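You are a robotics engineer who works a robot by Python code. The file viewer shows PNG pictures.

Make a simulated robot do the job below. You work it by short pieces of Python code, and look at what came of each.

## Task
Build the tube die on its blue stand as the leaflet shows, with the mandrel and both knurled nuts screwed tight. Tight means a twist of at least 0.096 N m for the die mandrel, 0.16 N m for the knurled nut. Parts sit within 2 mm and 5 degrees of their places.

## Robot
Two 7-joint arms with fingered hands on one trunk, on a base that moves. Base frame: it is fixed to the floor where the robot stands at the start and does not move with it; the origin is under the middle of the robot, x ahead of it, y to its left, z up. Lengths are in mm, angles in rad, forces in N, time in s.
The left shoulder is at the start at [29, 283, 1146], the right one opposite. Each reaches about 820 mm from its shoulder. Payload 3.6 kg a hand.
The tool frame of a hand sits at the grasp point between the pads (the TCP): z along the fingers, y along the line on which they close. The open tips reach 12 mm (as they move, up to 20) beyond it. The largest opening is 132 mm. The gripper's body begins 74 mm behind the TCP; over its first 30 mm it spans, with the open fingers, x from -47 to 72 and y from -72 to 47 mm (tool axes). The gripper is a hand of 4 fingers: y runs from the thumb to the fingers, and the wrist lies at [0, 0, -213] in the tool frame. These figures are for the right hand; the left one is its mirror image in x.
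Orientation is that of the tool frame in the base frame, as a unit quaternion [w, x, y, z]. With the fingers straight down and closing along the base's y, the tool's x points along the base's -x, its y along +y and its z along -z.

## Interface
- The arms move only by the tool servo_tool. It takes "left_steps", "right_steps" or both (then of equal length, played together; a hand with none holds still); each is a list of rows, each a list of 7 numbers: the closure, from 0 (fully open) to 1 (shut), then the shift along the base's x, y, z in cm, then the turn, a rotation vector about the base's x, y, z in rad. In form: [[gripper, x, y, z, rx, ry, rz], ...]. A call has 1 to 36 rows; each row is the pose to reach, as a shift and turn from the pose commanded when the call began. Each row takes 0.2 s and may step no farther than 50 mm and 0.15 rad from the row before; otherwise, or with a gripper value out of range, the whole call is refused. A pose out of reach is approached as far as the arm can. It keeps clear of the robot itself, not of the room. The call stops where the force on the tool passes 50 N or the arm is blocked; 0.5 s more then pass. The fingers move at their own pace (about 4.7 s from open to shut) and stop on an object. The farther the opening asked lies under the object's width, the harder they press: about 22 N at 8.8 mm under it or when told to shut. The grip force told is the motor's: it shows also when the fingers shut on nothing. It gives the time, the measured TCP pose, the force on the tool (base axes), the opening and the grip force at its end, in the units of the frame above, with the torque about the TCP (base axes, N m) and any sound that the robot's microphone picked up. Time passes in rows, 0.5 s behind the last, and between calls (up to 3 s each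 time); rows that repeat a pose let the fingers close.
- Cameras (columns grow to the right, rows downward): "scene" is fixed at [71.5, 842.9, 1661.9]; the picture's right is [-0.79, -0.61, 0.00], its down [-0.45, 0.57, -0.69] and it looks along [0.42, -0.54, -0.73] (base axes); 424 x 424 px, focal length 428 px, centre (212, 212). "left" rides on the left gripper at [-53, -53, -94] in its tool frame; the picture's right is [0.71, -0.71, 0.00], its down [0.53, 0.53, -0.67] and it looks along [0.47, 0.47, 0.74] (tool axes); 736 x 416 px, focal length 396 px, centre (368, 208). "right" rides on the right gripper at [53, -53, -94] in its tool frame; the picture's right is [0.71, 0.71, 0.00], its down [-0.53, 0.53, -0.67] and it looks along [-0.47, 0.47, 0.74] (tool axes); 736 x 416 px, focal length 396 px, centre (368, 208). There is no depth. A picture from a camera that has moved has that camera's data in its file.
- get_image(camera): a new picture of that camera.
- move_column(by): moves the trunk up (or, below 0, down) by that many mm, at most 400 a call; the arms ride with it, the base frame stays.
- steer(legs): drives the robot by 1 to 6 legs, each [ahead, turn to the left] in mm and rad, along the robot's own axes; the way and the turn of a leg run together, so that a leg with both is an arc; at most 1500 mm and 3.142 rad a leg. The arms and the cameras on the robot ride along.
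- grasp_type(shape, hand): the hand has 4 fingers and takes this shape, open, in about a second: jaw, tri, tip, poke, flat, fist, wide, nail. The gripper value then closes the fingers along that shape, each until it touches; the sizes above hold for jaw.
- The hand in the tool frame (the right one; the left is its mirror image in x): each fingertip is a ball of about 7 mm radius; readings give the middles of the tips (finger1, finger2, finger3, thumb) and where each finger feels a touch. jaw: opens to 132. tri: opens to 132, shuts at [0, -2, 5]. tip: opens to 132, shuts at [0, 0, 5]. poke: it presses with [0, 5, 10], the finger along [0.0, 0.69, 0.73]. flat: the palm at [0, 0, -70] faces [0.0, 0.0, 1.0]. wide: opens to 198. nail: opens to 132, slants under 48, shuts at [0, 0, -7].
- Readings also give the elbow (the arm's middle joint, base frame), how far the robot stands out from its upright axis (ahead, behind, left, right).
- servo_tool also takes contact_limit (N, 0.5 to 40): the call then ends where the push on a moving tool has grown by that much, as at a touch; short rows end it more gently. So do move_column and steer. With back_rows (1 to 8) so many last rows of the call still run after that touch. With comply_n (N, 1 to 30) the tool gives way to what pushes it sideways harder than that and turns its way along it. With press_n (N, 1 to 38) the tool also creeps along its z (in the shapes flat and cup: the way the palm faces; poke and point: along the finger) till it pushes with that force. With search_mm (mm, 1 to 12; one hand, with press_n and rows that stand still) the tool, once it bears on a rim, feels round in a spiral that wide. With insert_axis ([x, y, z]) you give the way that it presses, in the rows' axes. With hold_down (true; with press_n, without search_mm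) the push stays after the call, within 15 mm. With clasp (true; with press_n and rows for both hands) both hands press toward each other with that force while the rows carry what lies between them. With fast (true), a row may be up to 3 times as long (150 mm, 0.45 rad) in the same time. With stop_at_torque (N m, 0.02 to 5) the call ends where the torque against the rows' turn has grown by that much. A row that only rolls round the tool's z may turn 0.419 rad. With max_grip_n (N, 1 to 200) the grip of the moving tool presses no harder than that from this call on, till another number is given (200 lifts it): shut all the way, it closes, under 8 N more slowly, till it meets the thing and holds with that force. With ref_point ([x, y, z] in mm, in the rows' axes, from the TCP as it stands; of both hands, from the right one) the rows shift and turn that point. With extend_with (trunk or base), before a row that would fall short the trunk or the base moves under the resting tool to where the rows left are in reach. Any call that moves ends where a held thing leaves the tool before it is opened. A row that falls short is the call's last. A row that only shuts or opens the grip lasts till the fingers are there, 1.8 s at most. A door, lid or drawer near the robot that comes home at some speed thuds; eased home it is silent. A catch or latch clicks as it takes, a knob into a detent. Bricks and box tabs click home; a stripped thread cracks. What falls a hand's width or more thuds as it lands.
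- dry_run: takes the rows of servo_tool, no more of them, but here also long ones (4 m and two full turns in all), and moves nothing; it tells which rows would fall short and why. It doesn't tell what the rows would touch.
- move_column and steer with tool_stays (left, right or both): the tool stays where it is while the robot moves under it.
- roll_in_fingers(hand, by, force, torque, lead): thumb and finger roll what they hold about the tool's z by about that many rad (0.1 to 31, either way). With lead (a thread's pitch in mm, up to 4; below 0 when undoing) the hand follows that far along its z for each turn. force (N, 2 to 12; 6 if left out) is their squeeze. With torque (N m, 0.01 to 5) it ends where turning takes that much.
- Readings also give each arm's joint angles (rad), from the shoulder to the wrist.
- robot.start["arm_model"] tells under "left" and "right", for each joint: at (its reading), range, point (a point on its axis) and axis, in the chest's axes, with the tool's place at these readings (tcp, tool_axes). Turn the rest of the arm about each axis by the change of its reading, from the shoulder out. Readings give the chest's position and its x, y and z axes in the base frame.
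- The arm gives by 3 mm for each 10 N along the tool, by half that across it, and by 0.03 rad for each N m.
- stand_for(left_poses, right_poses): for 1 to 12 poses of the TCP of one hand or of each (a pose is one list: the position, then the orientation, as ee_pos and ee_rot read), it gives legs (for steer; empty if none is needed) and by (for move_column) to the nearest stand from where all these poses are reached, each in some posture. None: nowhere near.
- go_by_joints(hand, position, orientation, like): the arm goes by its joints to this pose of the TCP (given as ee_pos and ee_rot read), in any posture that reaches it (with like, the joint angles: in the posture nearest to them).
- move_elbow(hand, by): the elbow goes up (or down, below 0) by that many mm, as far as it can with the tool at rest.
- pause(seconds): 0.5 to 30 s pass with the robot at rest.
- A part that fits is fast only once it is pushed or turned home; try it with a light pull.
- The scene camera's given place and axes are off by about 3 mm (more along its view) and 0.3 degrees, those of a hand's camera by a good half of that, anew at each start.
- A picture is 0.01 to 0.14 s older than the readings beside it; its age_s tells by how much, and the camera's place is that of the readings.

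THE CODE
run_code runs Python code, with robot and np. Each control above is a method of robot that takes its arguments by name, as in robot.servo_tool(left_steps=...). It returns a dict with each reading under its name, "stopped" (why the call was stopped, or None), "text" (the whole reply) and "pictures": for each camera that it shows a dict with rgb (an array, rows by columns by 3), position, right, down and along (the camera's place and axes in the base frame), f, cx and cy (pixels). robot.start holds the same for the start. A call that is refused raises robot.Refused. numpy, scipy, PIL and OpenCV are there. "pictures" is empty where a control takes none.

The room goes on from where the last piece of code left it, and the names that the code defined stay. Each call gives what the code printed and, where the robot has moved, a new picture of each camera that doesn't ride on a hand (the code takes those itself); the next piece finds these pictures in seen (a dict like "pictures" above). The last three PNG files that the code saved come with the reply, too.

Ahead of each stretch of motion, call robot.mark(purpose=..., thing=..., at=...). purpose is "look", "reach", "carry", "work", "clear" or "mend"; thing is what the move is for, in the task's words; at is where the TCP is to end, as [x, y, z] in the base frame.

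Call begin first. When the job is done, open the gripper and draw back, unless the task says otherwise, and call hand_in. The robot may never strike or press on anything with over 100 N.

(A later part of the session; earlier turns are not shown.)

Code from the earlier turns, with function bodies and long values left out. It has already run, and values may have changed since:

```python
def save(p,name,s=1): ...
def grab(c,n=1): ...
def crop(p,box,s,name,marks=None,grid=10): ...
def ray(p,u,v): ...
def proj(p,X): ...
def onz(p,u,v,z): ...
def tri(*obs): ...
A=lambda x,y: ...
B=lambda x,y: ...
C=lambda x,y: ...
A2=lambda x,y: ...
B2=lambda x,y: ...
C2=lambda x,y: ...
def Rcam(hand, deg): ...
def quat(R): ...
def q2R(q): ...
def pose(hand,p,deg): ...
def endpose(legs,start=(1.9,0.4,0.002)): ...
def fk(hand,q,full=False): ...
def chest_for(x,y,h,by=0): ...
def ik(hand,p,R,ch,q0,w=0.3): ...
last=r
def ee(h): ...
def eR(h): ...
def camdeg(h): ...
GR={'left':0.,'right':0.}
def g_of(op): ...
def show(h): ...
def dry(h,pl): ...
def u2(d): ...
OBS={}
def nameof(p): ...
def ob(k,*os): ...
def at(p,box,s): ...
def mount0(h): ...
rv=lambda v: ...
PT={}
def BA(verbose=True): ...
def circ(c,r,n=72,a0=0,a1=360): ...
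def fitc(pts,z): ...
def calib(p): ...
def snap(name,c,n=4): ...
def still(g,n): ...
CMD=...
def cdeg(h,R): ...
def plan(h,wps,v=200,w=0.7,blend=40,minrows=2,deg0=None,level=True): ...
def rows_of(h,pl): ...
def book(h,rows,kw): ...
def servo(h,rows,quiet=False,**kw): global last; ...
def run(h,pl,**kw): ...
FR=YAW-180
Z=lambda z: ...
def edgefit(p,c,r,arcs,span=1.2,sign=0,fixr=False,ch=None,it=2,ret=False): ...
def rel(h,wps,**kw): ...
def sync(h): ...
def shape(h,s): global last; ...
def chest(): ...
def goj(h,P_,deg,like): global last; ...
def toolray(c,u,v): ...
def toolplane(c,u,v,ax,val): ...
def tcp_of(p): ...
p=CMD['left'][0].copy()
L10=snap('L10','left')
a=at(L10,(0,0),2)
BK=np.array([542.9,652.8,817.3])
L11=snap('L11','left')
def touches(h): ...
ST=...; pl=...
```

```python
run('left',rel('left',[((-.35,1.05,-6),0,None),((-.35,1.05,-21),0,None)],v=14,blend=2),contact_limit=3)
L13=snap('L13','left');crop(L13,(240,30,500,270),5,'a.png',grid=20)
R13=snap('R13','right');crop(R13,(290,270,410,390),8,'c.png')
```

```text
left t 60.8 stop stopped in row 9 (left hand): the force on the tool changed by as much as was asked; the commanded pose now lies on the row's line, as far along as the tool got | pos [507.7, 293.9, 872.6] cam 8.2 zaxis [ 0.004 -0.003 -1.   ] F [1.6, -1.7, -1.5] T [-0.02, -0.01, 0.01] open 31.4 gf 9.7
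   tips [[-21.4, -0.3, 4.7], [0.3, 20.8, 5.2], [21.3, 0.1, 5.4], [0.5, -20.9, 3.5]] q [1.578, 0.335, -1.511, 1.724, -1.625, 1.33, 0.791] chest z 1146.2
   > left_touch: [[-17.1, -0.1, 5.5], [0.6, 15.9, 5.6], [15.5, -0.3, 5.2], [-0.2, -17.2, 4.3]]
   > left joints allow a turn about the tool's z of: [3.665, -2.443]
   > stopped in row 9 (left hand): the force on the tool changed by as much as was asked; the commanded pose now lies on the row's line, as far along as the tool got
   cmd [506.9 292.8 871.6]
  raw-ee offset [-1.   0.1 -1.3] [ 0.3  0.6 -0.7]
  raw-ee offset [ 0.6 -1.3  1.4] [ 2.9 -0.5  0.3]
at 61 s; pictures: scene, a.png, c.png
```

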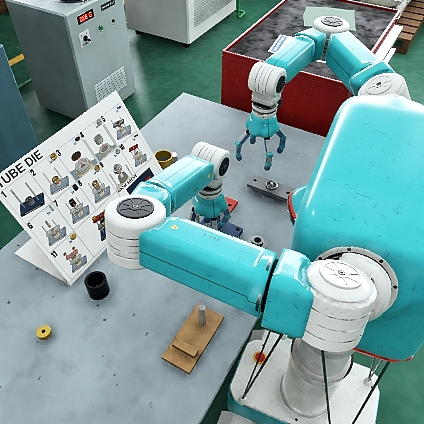

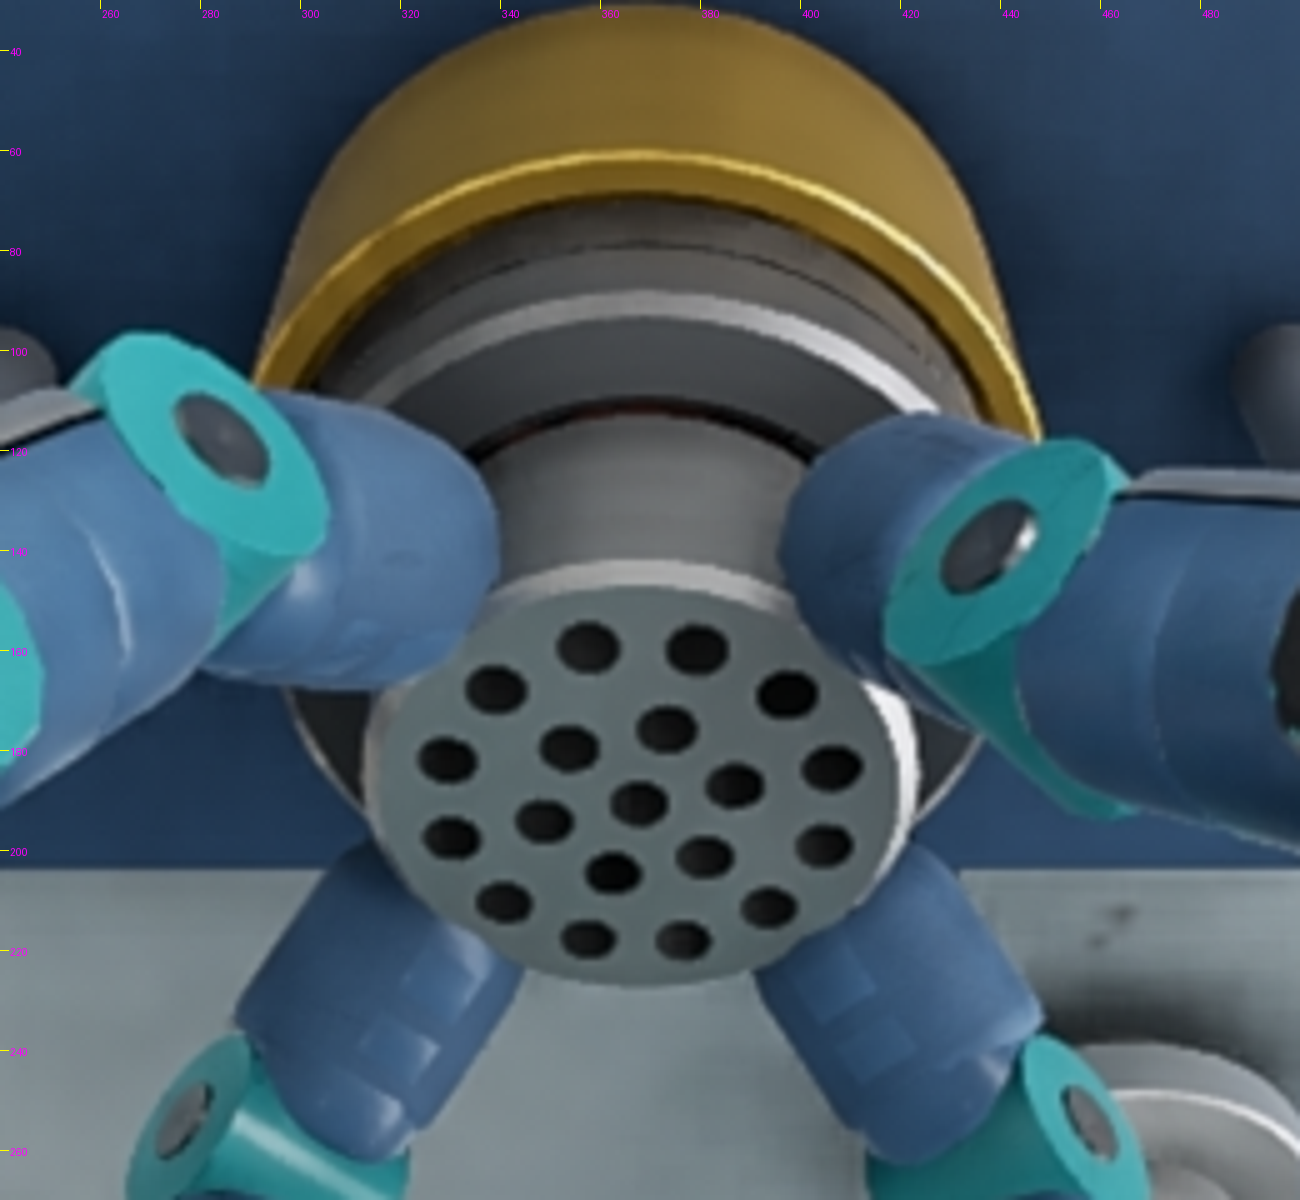

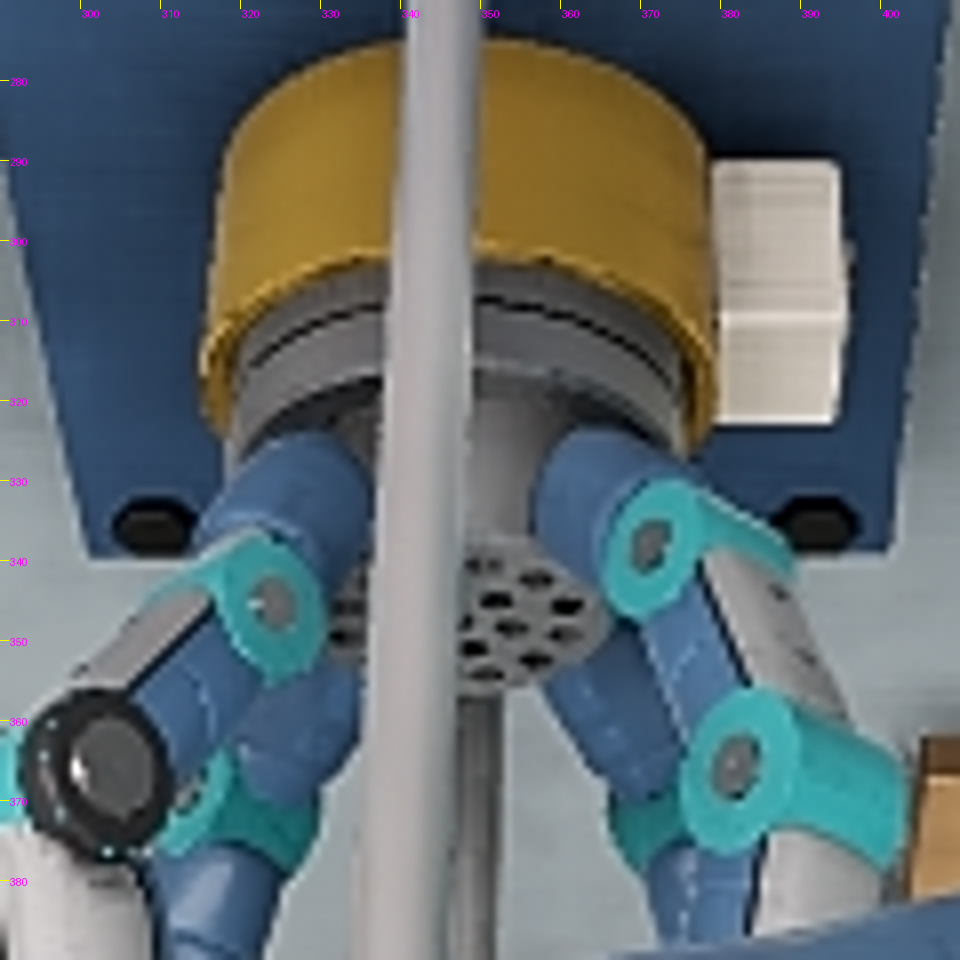

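```python
g=GR['left']
servo('left',[[g,.07,-.05,-.05,0,0,0],[g,.07,-.05,-.2,0,0,0],[g,.07,-.05,-.35,0,0,0],[g,.07,-.05,-.5,0,0,0]],contact_limit=5)
L14=snap('L14','left');crop(L14,(240,30,500,270),5,'a.png',grid=20)
R14=snap('R14','right');crop(R14,(290,270,410,390),8,'c.png')
```

```text
left t 62.4 stop stopped in row 4 (left hand): the force on the tool changed by as much as was asked; the commanded pose now lies on the row's line, as far along as the tool got | pos [508.9, 293.5, 870.8] cam 8.2 zaxis [ 0.002 -0.004 -1.   ] F [-2.1, 0.4, 0.6] T [-0.01, 0.05, 0.02] open 31.8 gf 10.4
   tips [[-21.8, -0.3, 3.7], [0.3, 20.8, 5.2], [21.3, 0.1, 5.4], [0.5, -20.9, 3.5]] q [1.576, 0.332, -1.513, 1.714, -1.623, 1.33, 0.784] chest z 1146.2
   > left_touch: [[-17.6, 0.3, 3.4], [0.0, 16.2, 5.3], [16.8, 0.2, 5.3], [-0.5, -17.0, 3.5]]
   > left joints allow a turn about the tool's z of: [3.665, -2.443]
   > stopped in row 4 (left hand): the force on the tool changed by as much as was asked; the commanded pose now lies on the row's line, as far along as the tool got
   cmd [508.9 293.  870.7]
  raw-ee offset [0.5 1.3 0.3] [ 0.5  0.6 -0. ]
  raw-ee offset [ 0.5 -1.3  1.5] [ 2.9 -0.8  0.4]
at 62 s; pictures: scene, a.png, c.png
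```

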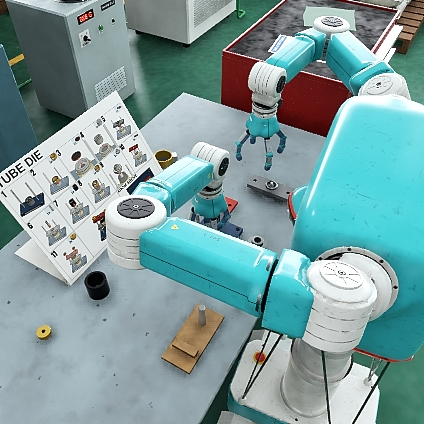

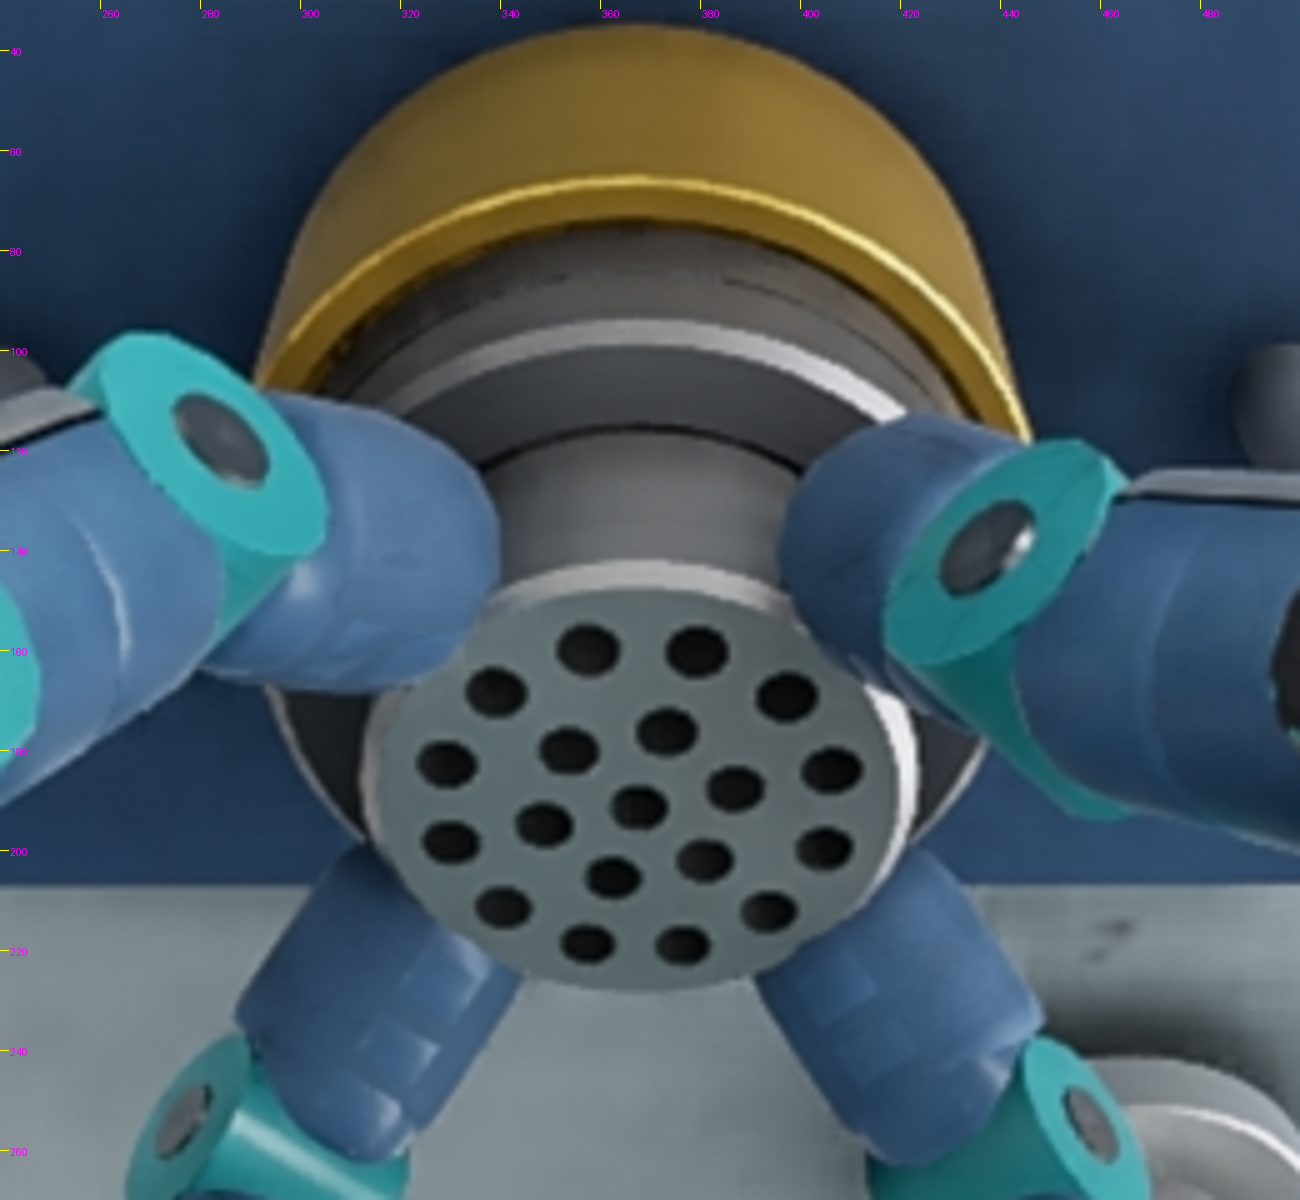

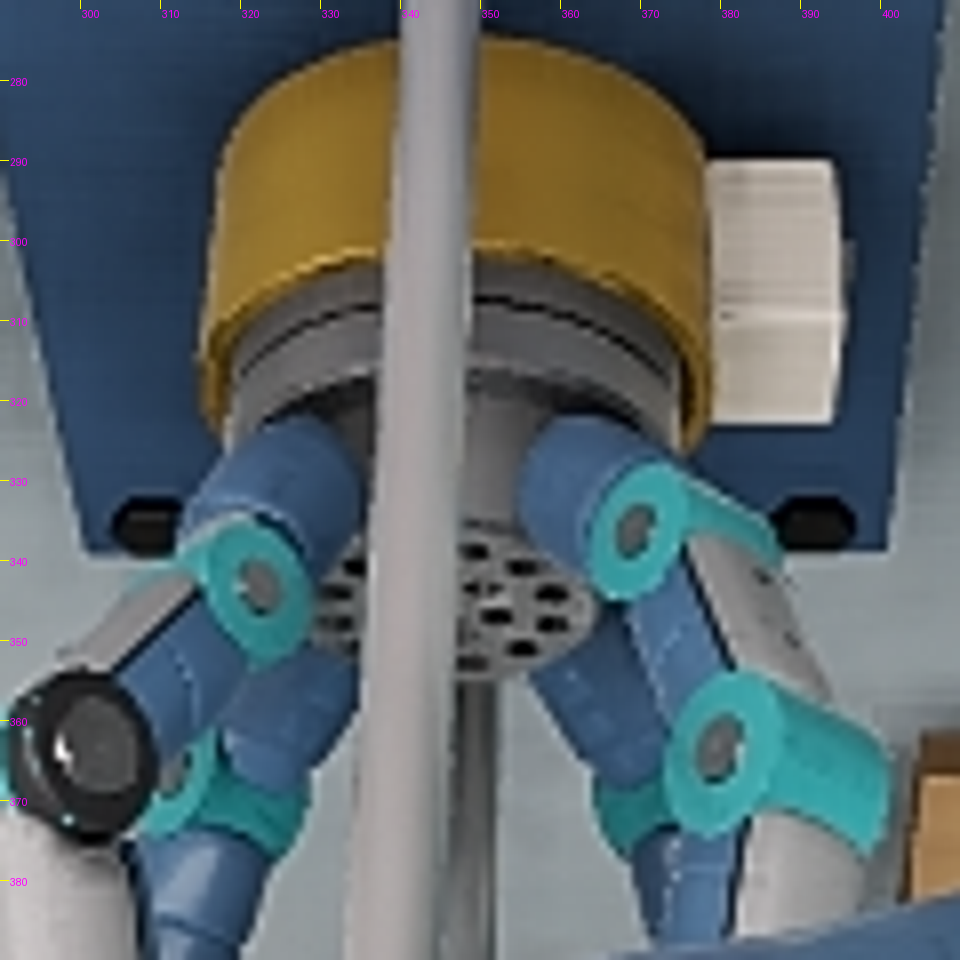

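```python
def both(pl,pr,**kw):
    global last
    n=max(len(pl),len(pr));pl=pl+[pl[-1]]*(n-len(pl));pr=pr+[pr[-1]]*(n-len(pr))
    a,b=rows_of('left',pl),rows_of('right',pr)
    t=robot.dry_run(left_steps=a,right_steps=b)['text']
    if 'fall short' in t: print(t);return False
    last=robot.servo_tool(left_steps=a,right_steps=b,**kw);book('left',a,kw);book('right',b,kw);show('left');show('right');return True
def wait(h,n): return [(GR[h],CMD[h][0].copy(),CMD[h][1].copy())]*n
MA=PT['mandrel'].copy();SP=(PT['sp_h1']+PT['sp_h2'])/2;print(MA,SP)
robot.mark(purpose='clear',thing='breaker plate',at=(MA+[15,2,35]).tolist())
servo('left',still(g_of(46),1),quiet=True)
L15=snap('L15','left');crop(L15,(240,30,500,270),4,'a.png',grid=20)
R15=snap('R15','right')
p=CMD['left'][0].copy()
pl=plan('left',[(p+Z(135),None,None),((465,400,1005),None,None),(MA+[25,0,85],None,None),(MA+[15,2,35],8.5,g_of(40))],blend=22)
pr=plan('right',[(SP+[6,0,75],-81.7,None),(SP+[0,0,42],-81.7,g_of(100))],v=90)
both(pl,wait('right',len(pl)-len(pr))+pr)
R16=snap('R16','right');save(R16,'b.png',2)
L16=snap('L16','left');save(L16,'c.png',2)
```

```text
[380.285 481.321 873.302] [492.434  26.25  824.328]
  raw-ee offset [-2.1  1.5 -0.6] [0.7 2.8 0.2]
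  raw-ee offset [ 0.5 -1.4  1.4] [ 2.8 -0.7  0.4]
left t 66.7 stop None | pos [394.5, 482.9, 908.6] cam 8.6 zaxis [-0.004  0.003 -1.   ] F [0.8, 0.3, 0.1] T [0.0, 0.01, -0.01] open 40.1 gf 0.0
   tips [[-24.9, 0.4, 3.9], [-0.3, 25.0, 3.9], [25.0, 0.2, 4.8], [0.1, -25.1, 4.7]] q [1.407, 1.052, -1.419, 2.421, -1.677, 1.391, 0.763] chest z 1146.7
   > left joints allow a turn about the tool's z of: [3.665, -2.269]
   > right joints allow a turn about the tool's z of: [4.014, -2.094]
right t 66.7 stop None | pos [492.8, 27.1, 866.8] cam -81.4 zaxis [-0.004 -0.    -1.   ] F [-0.5, -0.2, 0.2] T [-0.01, 0.01, -0.02] open 96.8 gf 0.2
   tips [[56.2, -0.2, 4.9], [0.3, 56.9, 4.8], [-56.1, 0.6, 5.7], [0.6, -56.0, 5.4]] q [0.449, 1.047, -0.572, 2.506, 1.196, -1.862, -0.981] chest z 1146.7
   > left joints allow a turn about the tool's z of: [3.665, -2.269]
   > right joints allow a turn about the tool's z of: [4.014, -2.094]
  raw-ee offset [-0.  -1.   0.4] [ 0.1 -0.8 -2. ]
  raw-ee offset [0.2 1.8 1.3] [-2.2 -0.7  1.4]
at 67 s; pictures: scene, a.png, b.png, c.png
```

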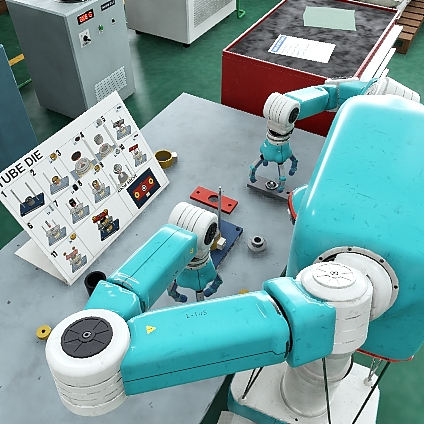

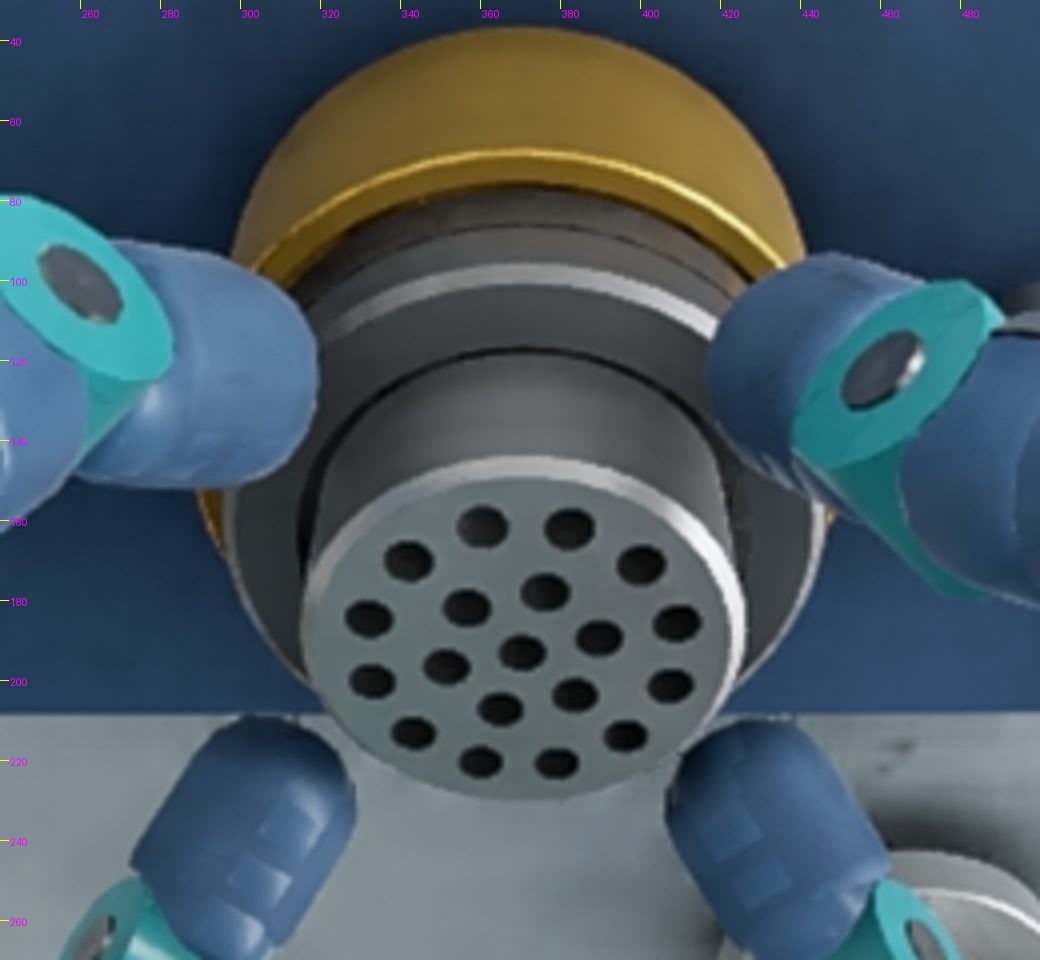

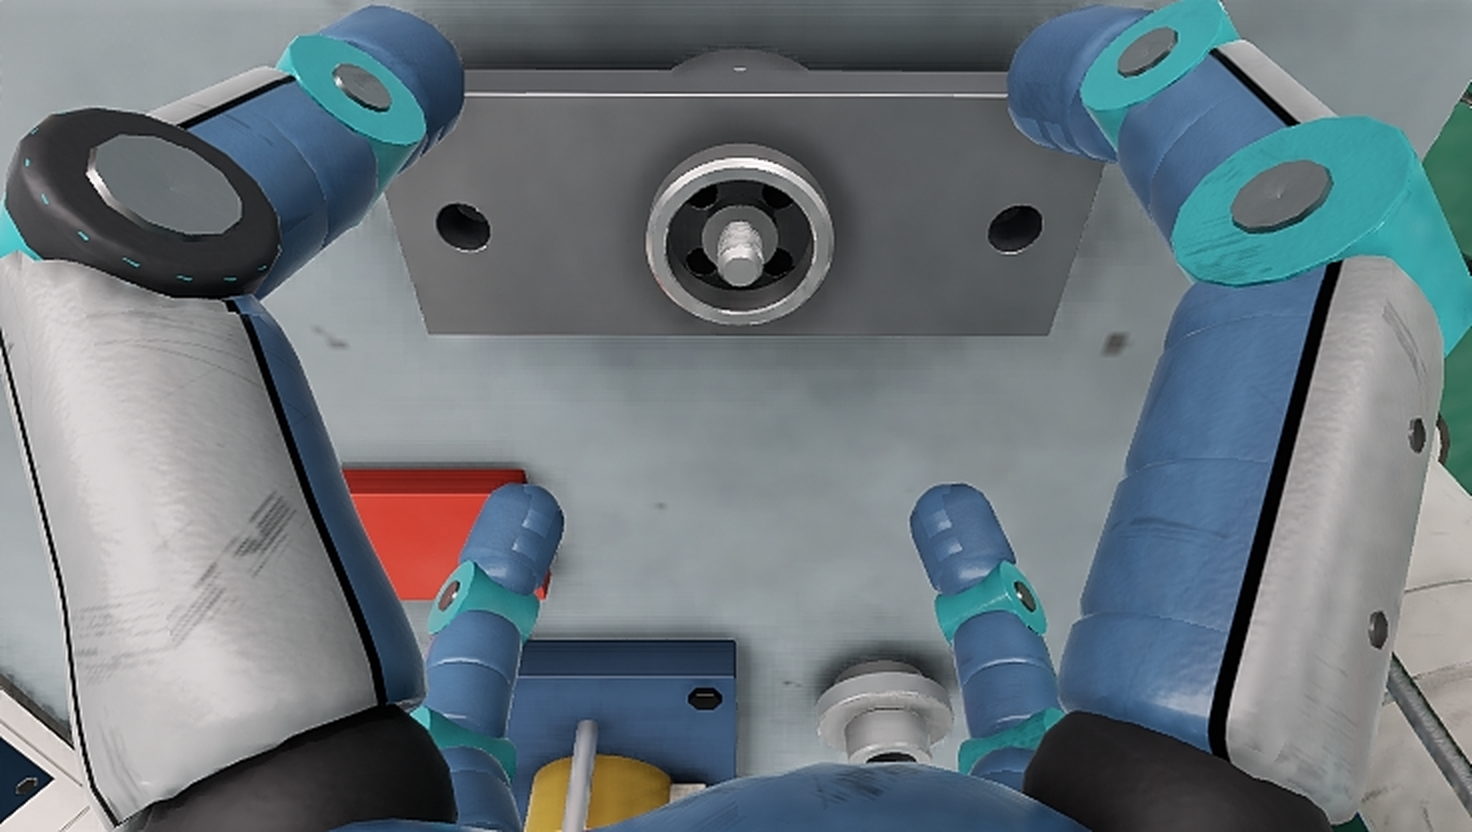

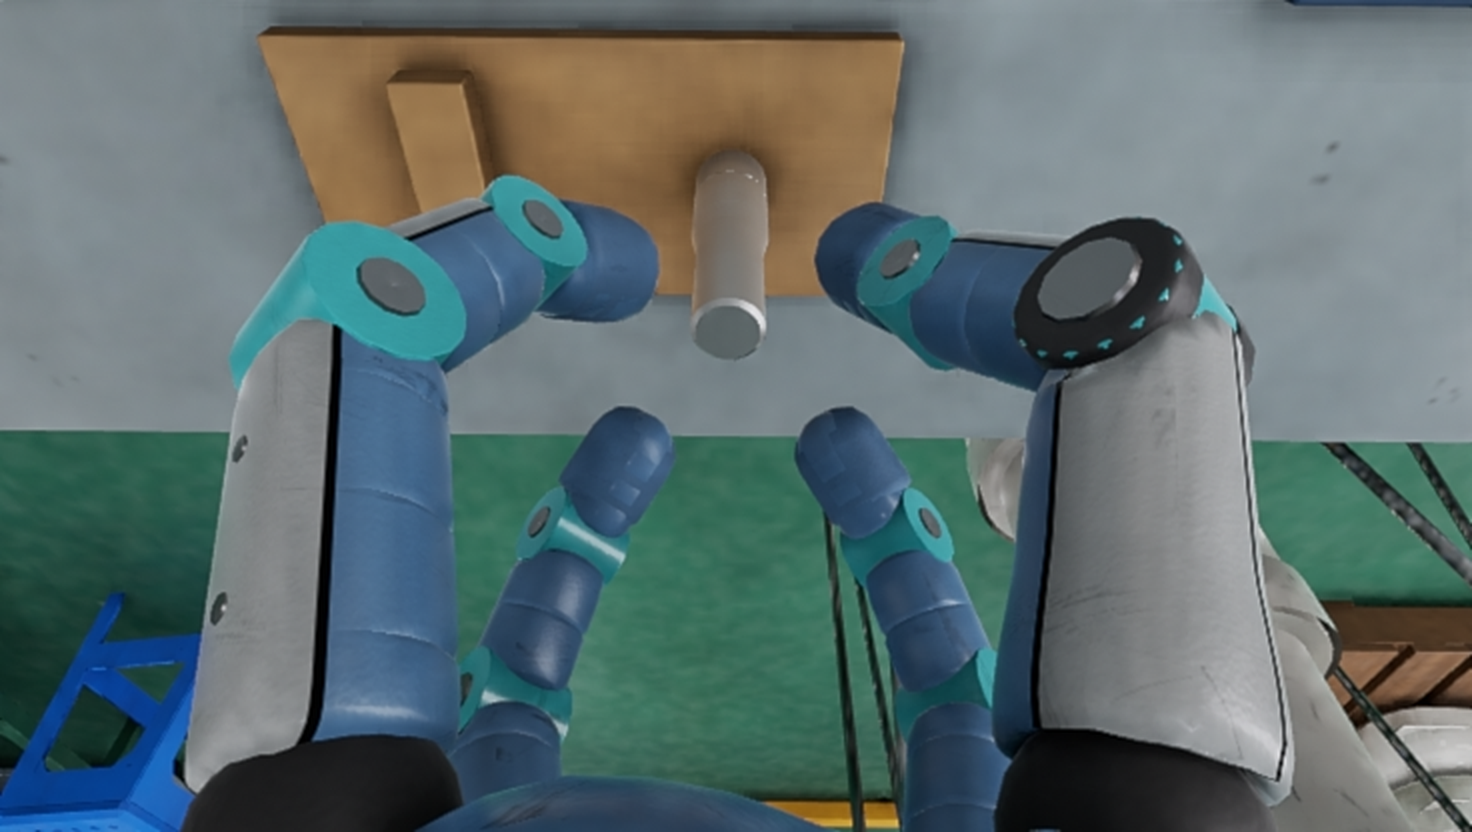

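```python
a=at(R16,(0,0),2)
for k in ('sp_h1','sp_h2'):
    o=edgefit(R16,PT[k],4.8,[(0,360)],span=2,it=1,sign=1);o=edgefit(R16,o[0],o[1],[(0,360)],span=.7,sign=1);print(k,o);ob(k,(R16,*proj(R16,o[0])[0]))
ob('sp_c3',a(429,335));ob('sp_c2',a(1049,336.5));ob('bolt_nr',a(705,701.5));ob('c_nr',a(736,677));ob('spot15',a(1114,344))
a=at(L16,(0,0),2);ob('w3',a(258,37));ob('w2',a(905,42));ob('ridge3',a(388,83));ob('ridge1',a(464,83));ob('mandrel',a(728.5,332));ob('spot3',a(1321,179));ob('c_nl_bot',a(1293,6))
BA()
for k in ['adap','sp_h1','sp_h2','sp_c2','sp_c3','mandrel','rodL','rodR']: print(k,PT[k].round(1))
SP=(PT['sp_h1']+PT['sp_h2'])/2;d=PT['sp_h2']-PT['sp_h1'];spy=np.degrees(np.arctan2(d[1],d[0]));print(SP,spy,np.linalg.norm(d),tcp_of(R16)[0],cdeg('right',tcp_of(R16)[1]))
print('breaker top',edgefit(R15,ST+Z(868),17,[(100,165),(195,260)],span=3))
CMD['right']=tcp_of(R16)
robot.mark(purpose='reach',thing='spider plate',at=SP.tolist())
pl=plan('right',[(SP+Z(20),spy-90,None),(SP,spy-90,g_of(94))],v=80)
if dry('right',pl):
    run('right',pl)
    servo('right',still(g_of(60),3),max_grip_n=20)
R17=snap('R17','right');save(R17,'a.png',2)
```

```text
sp_h1 (array([440.25,  18.86, 824.34]), 4.93, 0.07, 120)
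sp_h2 (array([543.78,  33.96, 824.32]), 4.93, 0.04, 120)
R1 rms 0.33 [('body', [-0.1, 1.3])]
R2 rms 0.12 []
R0 rms 0.64 [('spot3', [3.1, -3.8])]
S0 rms 0.41 [('c_nl_bot', [1.7, -2.5])]
S1 rms 0.18 []
R3 rms 0.19 []
R4 rms 0.16 []
R5 rms 0.16 []
R6 rms 0.23 []
L3 rms 0.37 []
L4 rms 0.50 [('ridge1', [-1.2, -0.3])]
L7 rms 0.26 []
L10 rms 0.47 []
R16 rms 0.19 []
L16 rms 0.32 []
 tool right [-0.7 -1.3]
 tool right [-0.1 -1. ]
 tool right [1.2 1.5]
 tool right [-0.1  1.8]
 tool left [-0.9  0.1]
 tool left [-0.8  0.8]
 tool left [ 0.5 -1.7]
 tool left [ 0.8 -1. ]
 tool left [-0.  -1.1]
 tool left [ 1.2 -1.1]
scene [ 0.2  2.3  4.6 -7.4 -0.3  3.3] right [-0.1  0.2  0.8 -0.8 -2.9 -0.4 -0.6  1.4 -1.8  0.6 -1.1  0.5] left [-2.2 -2.1  0.4 -1.1  0.9 -1.2  2.8 -1.6 -0.8  0.1  0.3  0.7]
adap [508.2 292.9 857.2]
sp_h1 [440.5  18.7 824.3]
sp_h2 [543.9  33.8 824.2]
sp_c2 [424.4  41.3 824.9]
sp_c3 [552.7  59.9 824.6]
mandrel [379.9 481.7 873.4]
rodL [501.7 344.6 964.5]
rodR [516.  241.4 964.8]
[492.197  26.249 824.269] 8.293115266869744 104.4506907245862 [492.816  27.12  866.196] -81.51022597382499
breaker top (array([508.24, 296.56, 868.  ]), 16.93, 0.66, 38)
5 rows: every row is in reach
right t 68.2 stop None | pos [491.6, 25.4, 824.4] cam -82.0 zaxis [ 0.001  0.003 -1.   ] F [-0.1, 0.7, -0.1] T [-0.02, -0.01, 0.03] open 92.9 gf 0.1
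   tips [[52.8, 0.1, 5.1], [-0.1, 53.6, 5.5], [-52.6, -0.6, 4.1], [0.8, -53.2, 5.7]] q [0.407, 1.072, -0.707, 2.454, 1.058, -1.73, -1.012] chest z 1146.2
   > right joints allow a turn about the tool's z of: [4.189, -2.094]
   cmd [492.2  26.2 824.3]
right t 69.5 stop None | pos [491.5, 25.8, 824.2] cam -82.0 zaxis [ 0.     0.004 -1.   ] F [0.4, 0.8, -0.1] T [0.01, 0.03, 0.01] open 67.5 gf 19.8
   tips [[39.9, 0.2, 5.0], [0.0, 40.8, 5.0], [-41.2, -0.4, 4.2], [-0.4, -39.9, 4.2]] q [0.407, 1.07, -0.707, 2.454, 1.058, -1.728, -1.012] chest z 1146.2
   > left_mean force: [-0.04, 0.03, 0.06]
   > right_mean force: [-0.25, 0.48, 0.15]
   > right_touch: [[36.5, 4.2, 5.3], [1.9, 38.7, 4.5], [-39.5, -2.1, 5.1], [-3.1, -36.4, 3.8]]
   > right joints allow a turn about the tool's z of: [4.189, -2.094]
   cmd [492.2  26.2 824.3]
  raw-ee offset [ 1.6 -0.8  0.1] [-0.4 -0.8  1.3]
at 70 s; pictures: scene, a.png
```

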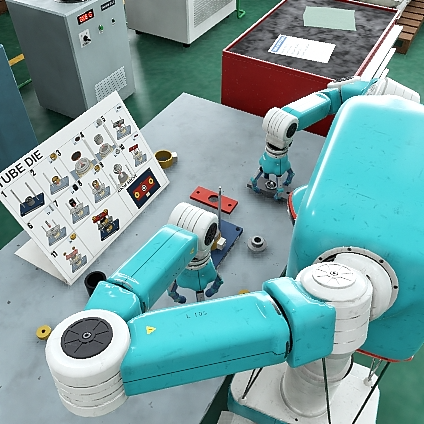

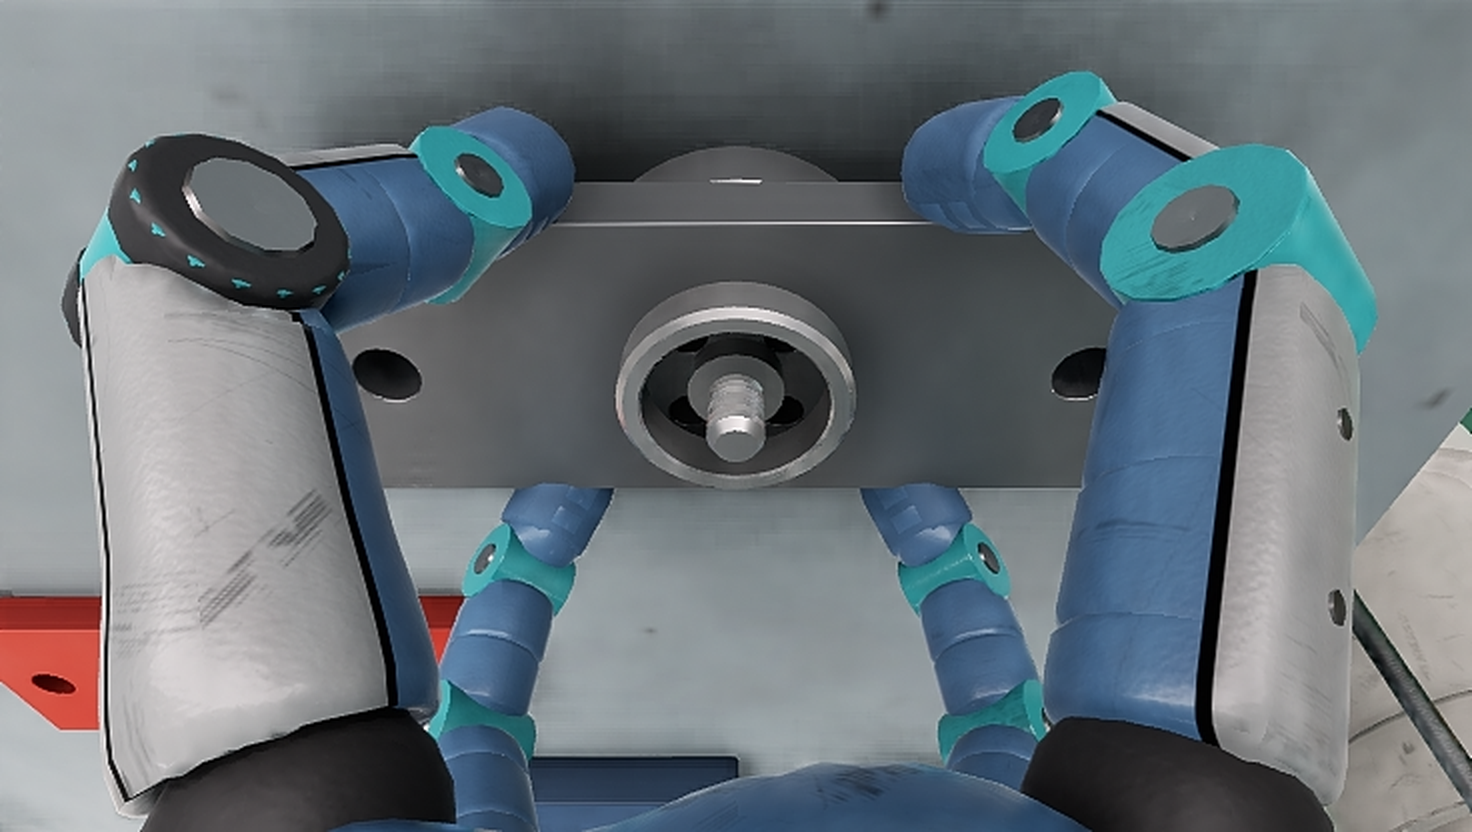

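```python
OBS['spot3'].pop('R0');OBS['c_nl_bot'].pop('L16')
ST=np.array([508.6,293.0,0])
robot.mark(purpose='carry',thing='spider plate',at=(ST+Z(885)).tolist())
pl=plan('right',[(SP+Z(40),None,None),((535,75,945),-100,None),((525,195,1015),-160,None),(ST+Z(1015),FR,None),(ST+Z(986),FR,None)],blend=[20,40,40,15],v=150)
if dry('right',pl): run('right',pl)
R18=snap('R18','right');save(R18,'a.png',2)
crop(R18,(240,0,500,130),5,'b.png',marks=[circ(ST+Z(869),16),ST+Z(869),circ(ST+Z(857),23.5),circ(ST+Z(815)+52.2*u2(98.5),4,24),circ(ST+Z(815)-52.2*u2(98.5),4,24)],grid=20)
```

```text
18 rows: every row is in reach
right t 73.7 stop None | pos [511.0, 293.0, 984.7] cam -171.7 zaxis [ 0.001 -0.004 -1.   ] F [0.1, -0.2, -6.7] T [-0.01, -0.02, -0.02] open 67.6 gf 19.0
   tips [[39.9, 0.2, 5.0], [0.0, 40.8, 5.0], [-41.2, -0.4, 4.2], [-0.8, -40.6, 4.3]] q [1.545, 0.511, -1.162, 1.887, 1.613, -1.669, 1.018] chest z 1146.6
   > right_touch: [[37.1, 3.2, 5.2], [1.6, 38.5, 4.5], [-38.3, -1.6, 5.5], [-2.4, -37.3, 5.0]]
   > right joints allow a turn about the tool's z of: [1.92, -4.014]
   cmd [509.6 293.  985.5]
  raw-ee offset [ 0.4 -2.2  0.9] [2.8 0.2 0.9]
at 74 s; pictures: scene, a.png, b.png
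```

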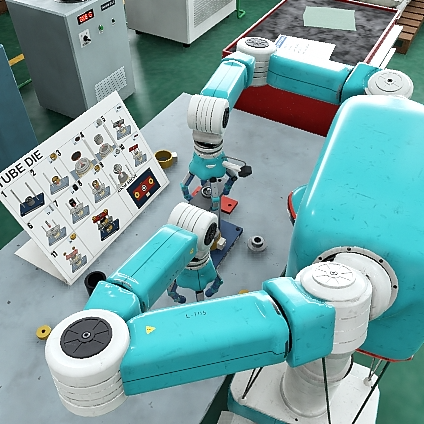

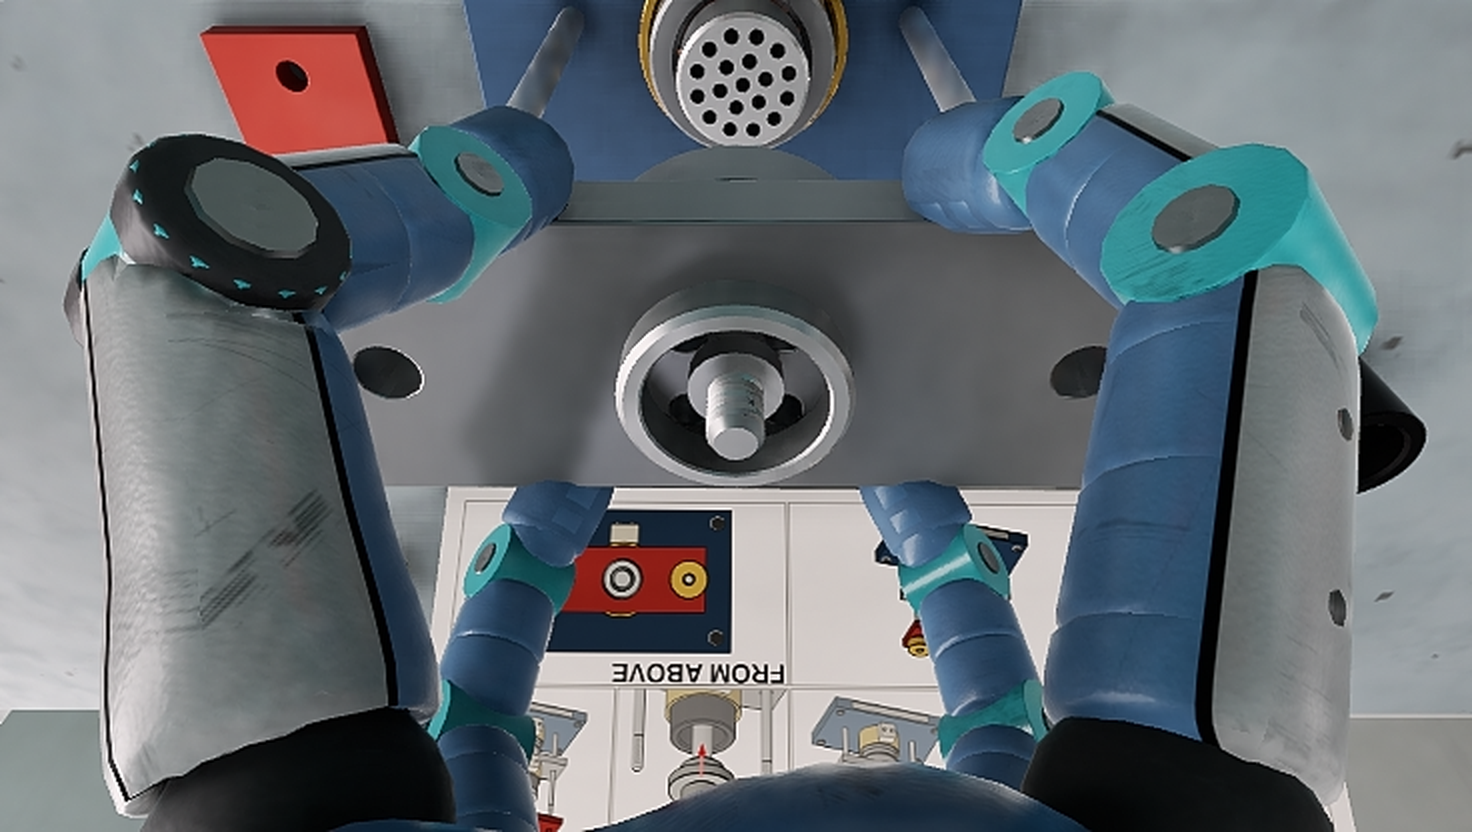

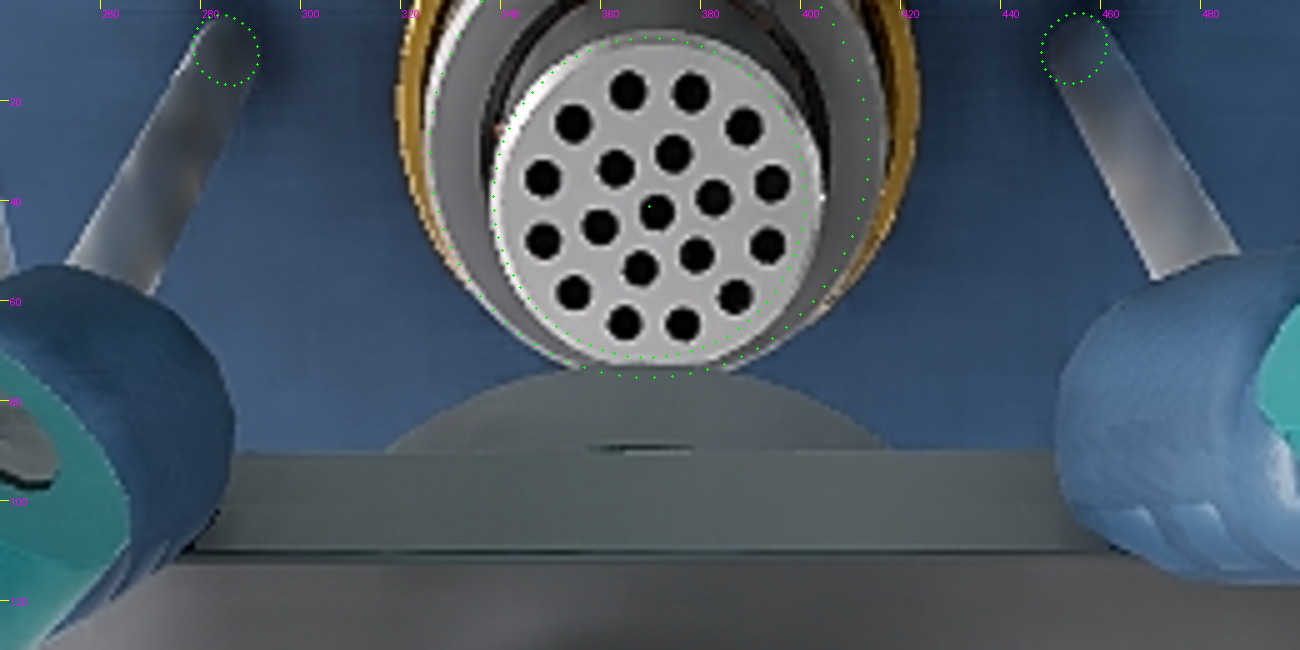

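```python
a=at(R18,(0,0),2);b=at(R18,(240,0),5)
ob('red_h1',a(292,75.5));ob('red_c1',a(201,33));ob('red_c2',a(357,33));ob('brk2',b(657,212),at(L15,(240,30),4)(522,652));ob('spot1',a(1392,343))
o=edgefit(R18,ST+Z(857),23.5,[(55,130),(230,305)],span=1.2,sign=0);print(o)
BA()
for k in ['adap','adap_floor','brk2','rodL','rodR']: print(k,PT[k].round(1))
t,R=tcp_of(R18);print(t,R[:,2],cdeg('right',R))
hs=[]
for sg,arcs in ((-1,[(0,360)]),(1,[(0,360)])):
    c=t+R@[36.9*sg,36.9*sg,.5];o=edgefit(R18,c,4.9,arcs,span=1.2,sign=1,fixr=True);print(o);hs.append(o[0])
d=hs[1]-hs[0];print((hs[0]+hs[1])/2,np.linalg.norm(d),np.degrees(np.arctan2(d[1],d[0])))
E=[onz(*a(*q),t[2]-.5) for q in [(560,222.5),(915,222)]];print(np.degrees(np.arctan2(*(E[1]-E[0])[1::-1])))
crop(R18,(240,0,500,130),5,'b.png',marks=[circ(ST+Z(857),23.5),circ(ST+Z(815)+52.2*u2(98.5),4,24),circ(ST+Z(815)-52.2*u2(98.5),4,24),circ(ST+Z(865)+52.2*u2(98.5),4,24),circ(ST+Z(865)-52.2*u2(98.5),4,24)],grid=20)
print(np.mean([PT[k] for k in ['bolt_nr','bolt_fr','bolt_nl','bolt_fl']],0),[np.degrees(np.arctan2(*(PT[a_]-PT[b_])[1::-1])) for a_,b_ in [('bolt_nl','bolt_nr'),('bolt_fl','bolt_fr'),('bolt_fr','bolt_nr'),('bolt_fl','bolt_nl')]])
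```

```text
(array([507.8 , 293.41, 857.  ]), 24.84, 0.13, 41)
R1 rms 0.34 [('body', [-0.1, 1.3])]
R2 rms 0.12 []
R0 rms 0.26 []
S0 rms 0.20 []
S1 rms 0.17 []
R3 rms 0.19 []
R4 rms 0.16 []
R5 rms 0.16 []
R6 rms 0.24 []
L3 rms 0.37 []
L4 rms 0.50 [('ridge1', [-1.2, -0.2])]
L7 rms 0.28 []
L10 rms 0.46 []
L15 rms 0.08 []
R16 rms 0.19 []
L16 rms 0.26 []
R18 rms 0.23 []
 tool right [-0.3 -1.7]
 tool right [ 0.1 -1.4]
 tool right [2.1 1.1]
 tool right [0.2 1.5]
 tool left [-1.   0.1]
 tool left [-0.9  0.8]
 tool left [ 0.4 -1.7]
 tool left [ 0.9 -1.1]
 tool left [ 0.1 -1.2]
 tool left [ 1.3 -1.2]
scene [-0.2  2.7  4.4 -7.9 -0.4  3.6] right [-0.2  0.1  0.5 -0.5 -2.4 -0.7 -0.5  1.5 -1.5  0.1 -1.1  0.7] left [-2.2 -2.1  0.4 -1.5  1.1 -0.8  2.8 -1.7 -0.9  0.4  0.6  0.3]
adap [508.3 293.  857.2]
adap_floor [508.6 293.1 849.1]
brk2 [509.3 293.3 870.1]
rodL [501.8 344.7 964.5]
rodR [516.1 241.6 964.8]
[510.957 292.414 985.109] [ 0.001 -0.003 -1.   ] -171.7235838474215
(array([519.83, 239.9 , 984.8 ]), 4.9, 0.1, 120)
(array([504.35, 344.72, 984.42]), 4.9, 0.11, 104)
[512.09 292.31 984.61] 105.95757264112841 98.40081796524206
98.55652623630198
[508.813 293.794 818.609] [np.float64(98.38430749519378), np.float64(98.43030010595211), np.float64(8.685192541084088), np.float64(8.284487519211838)]
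at 74 s; pictures: b.png
```

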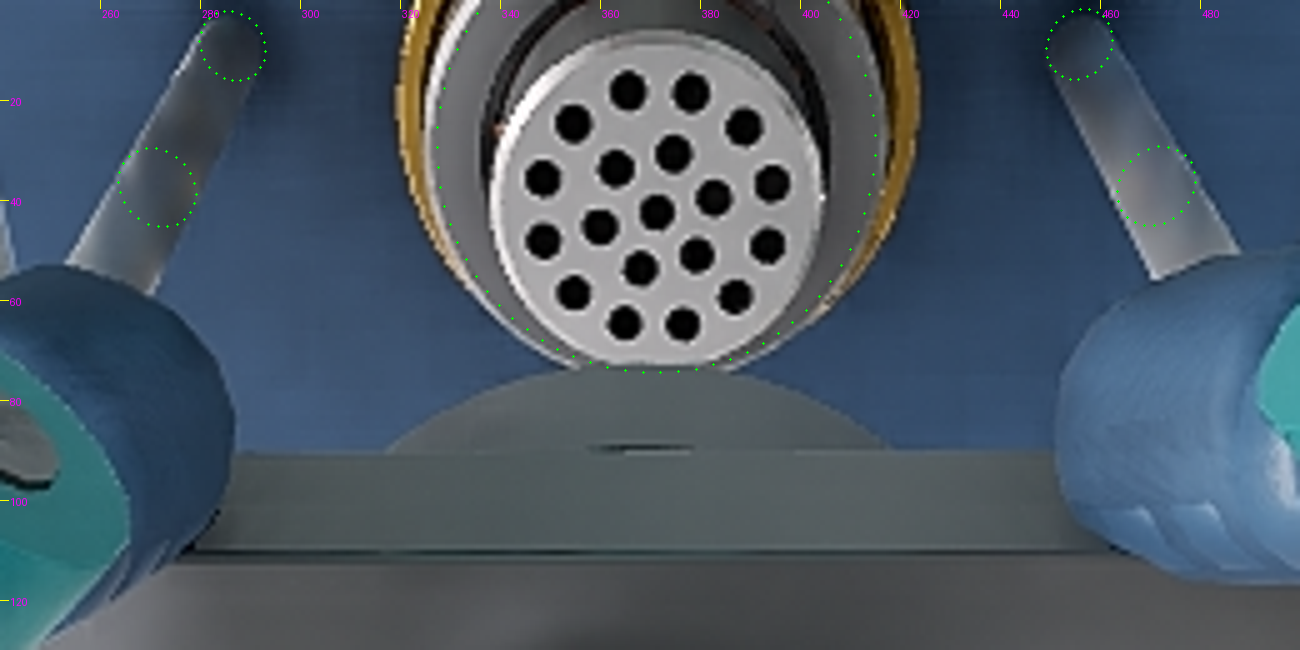

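```python
run('right',rel('right',[((-2.3,.9,-6),0,None)],v=20),quiet=True)
R19=snap('R19','right')
def blob(p,X,r,span=2):
    o=edgefit(p,X,r,[(0,360)],span=span,it=1,sign=1,fixr=True);o=edgefit(p,o[0],o[1],[(0,360)],span=.7,sign=1);return o
o=blob(R19,PT['brk2'],1.9,1.5);o0=blob(R18,PT['brk2'],1.9,1.5);print(o,o0)
t,R=tcp_of(R19);t2=t+(o0[0]-o[0]);print(t,t2,R[:,2],cdeg('right',R))
print(blob(R19,PT['red_h1'],4.9),blob(R18,PT['red_h1'],4.9))
```

```text
raw-ee offset [ 1.7 -1.3 -0.2] [0.6 0.4 0.6]
(array([508.35, 293.19, 870.11]), 1.81, 0.03, 120) (array([509.35, 293.22, 870.11]), 1.77, 0.0, 120)
[505.305 292.817 979.277] [506.305 292.847 979.277] [-0.    -0.004 -1.   ] -171.70841031208286
(array([547.96, 149.  , 810.56]), 4.9, 0.04, 120) (array([549.06, 149.17, 810.56]), 4.92, 0.04, 120)
at 75 s; pictures: scene
```

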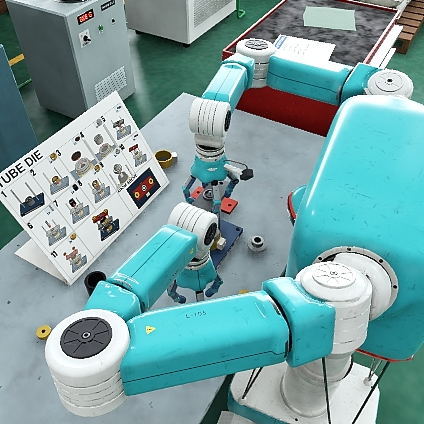

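```python
g=GR['right']
servo('right',[[g,.1,.01,0,0,0,0],[g,.2,.02,-.05,0,0,0],[g,.23,.02,-.1,0,0,0]])
R20=snap('R20','right')
o=blob(R20,PT['brk2'],1.9,1.5);t,R=tcp_of(R20);t2=t+(o0[0]-o[0]);print(t,t2,R[:,2],cdeg('right',R),last['chest position'])
```

```text
right t 76.2 stop None | pos [508.6, 292.1, 979.2] cam -171.6 zaxis [-0.001 -0.004 -1.   ] F [1.3, -0.7, -7.2] T [-0.02, 0.03, 0.03] open 67.6 gf 18.5
   tips [[39.9, 0.2, 5.0], [0.0, 40.8, 5.0], [-41.2, -0.4, 4.2], [-0.8, -40.6, 4.3]] q [1.536, 0.506, -1.173, 1.894, 1.599, -1.662, 1.025] chest z 1146.6
   > right_touch: [[36.6, 2.8, 4.4], [1.9, 38.2, 4.8], [-39.1, -2.0, 5.6], [-2.7, -37.0, 4.5]]
   > right joints allow a turn about the tool's z of: [1.92, -4.014]
   cmd [509.6 294.1 978.5]
  raw-ee offset [-0.4 -0.7  0.7] [ 1.2 -1.2 -0.3]
[508.032 292.61  979.069] [508.792 292.69  979.069] [-0.001 -0.003 -1.   ] -171.62438391436717 [167.1, 225.9, 1146.6]
at 76 s; pictures: scene
```

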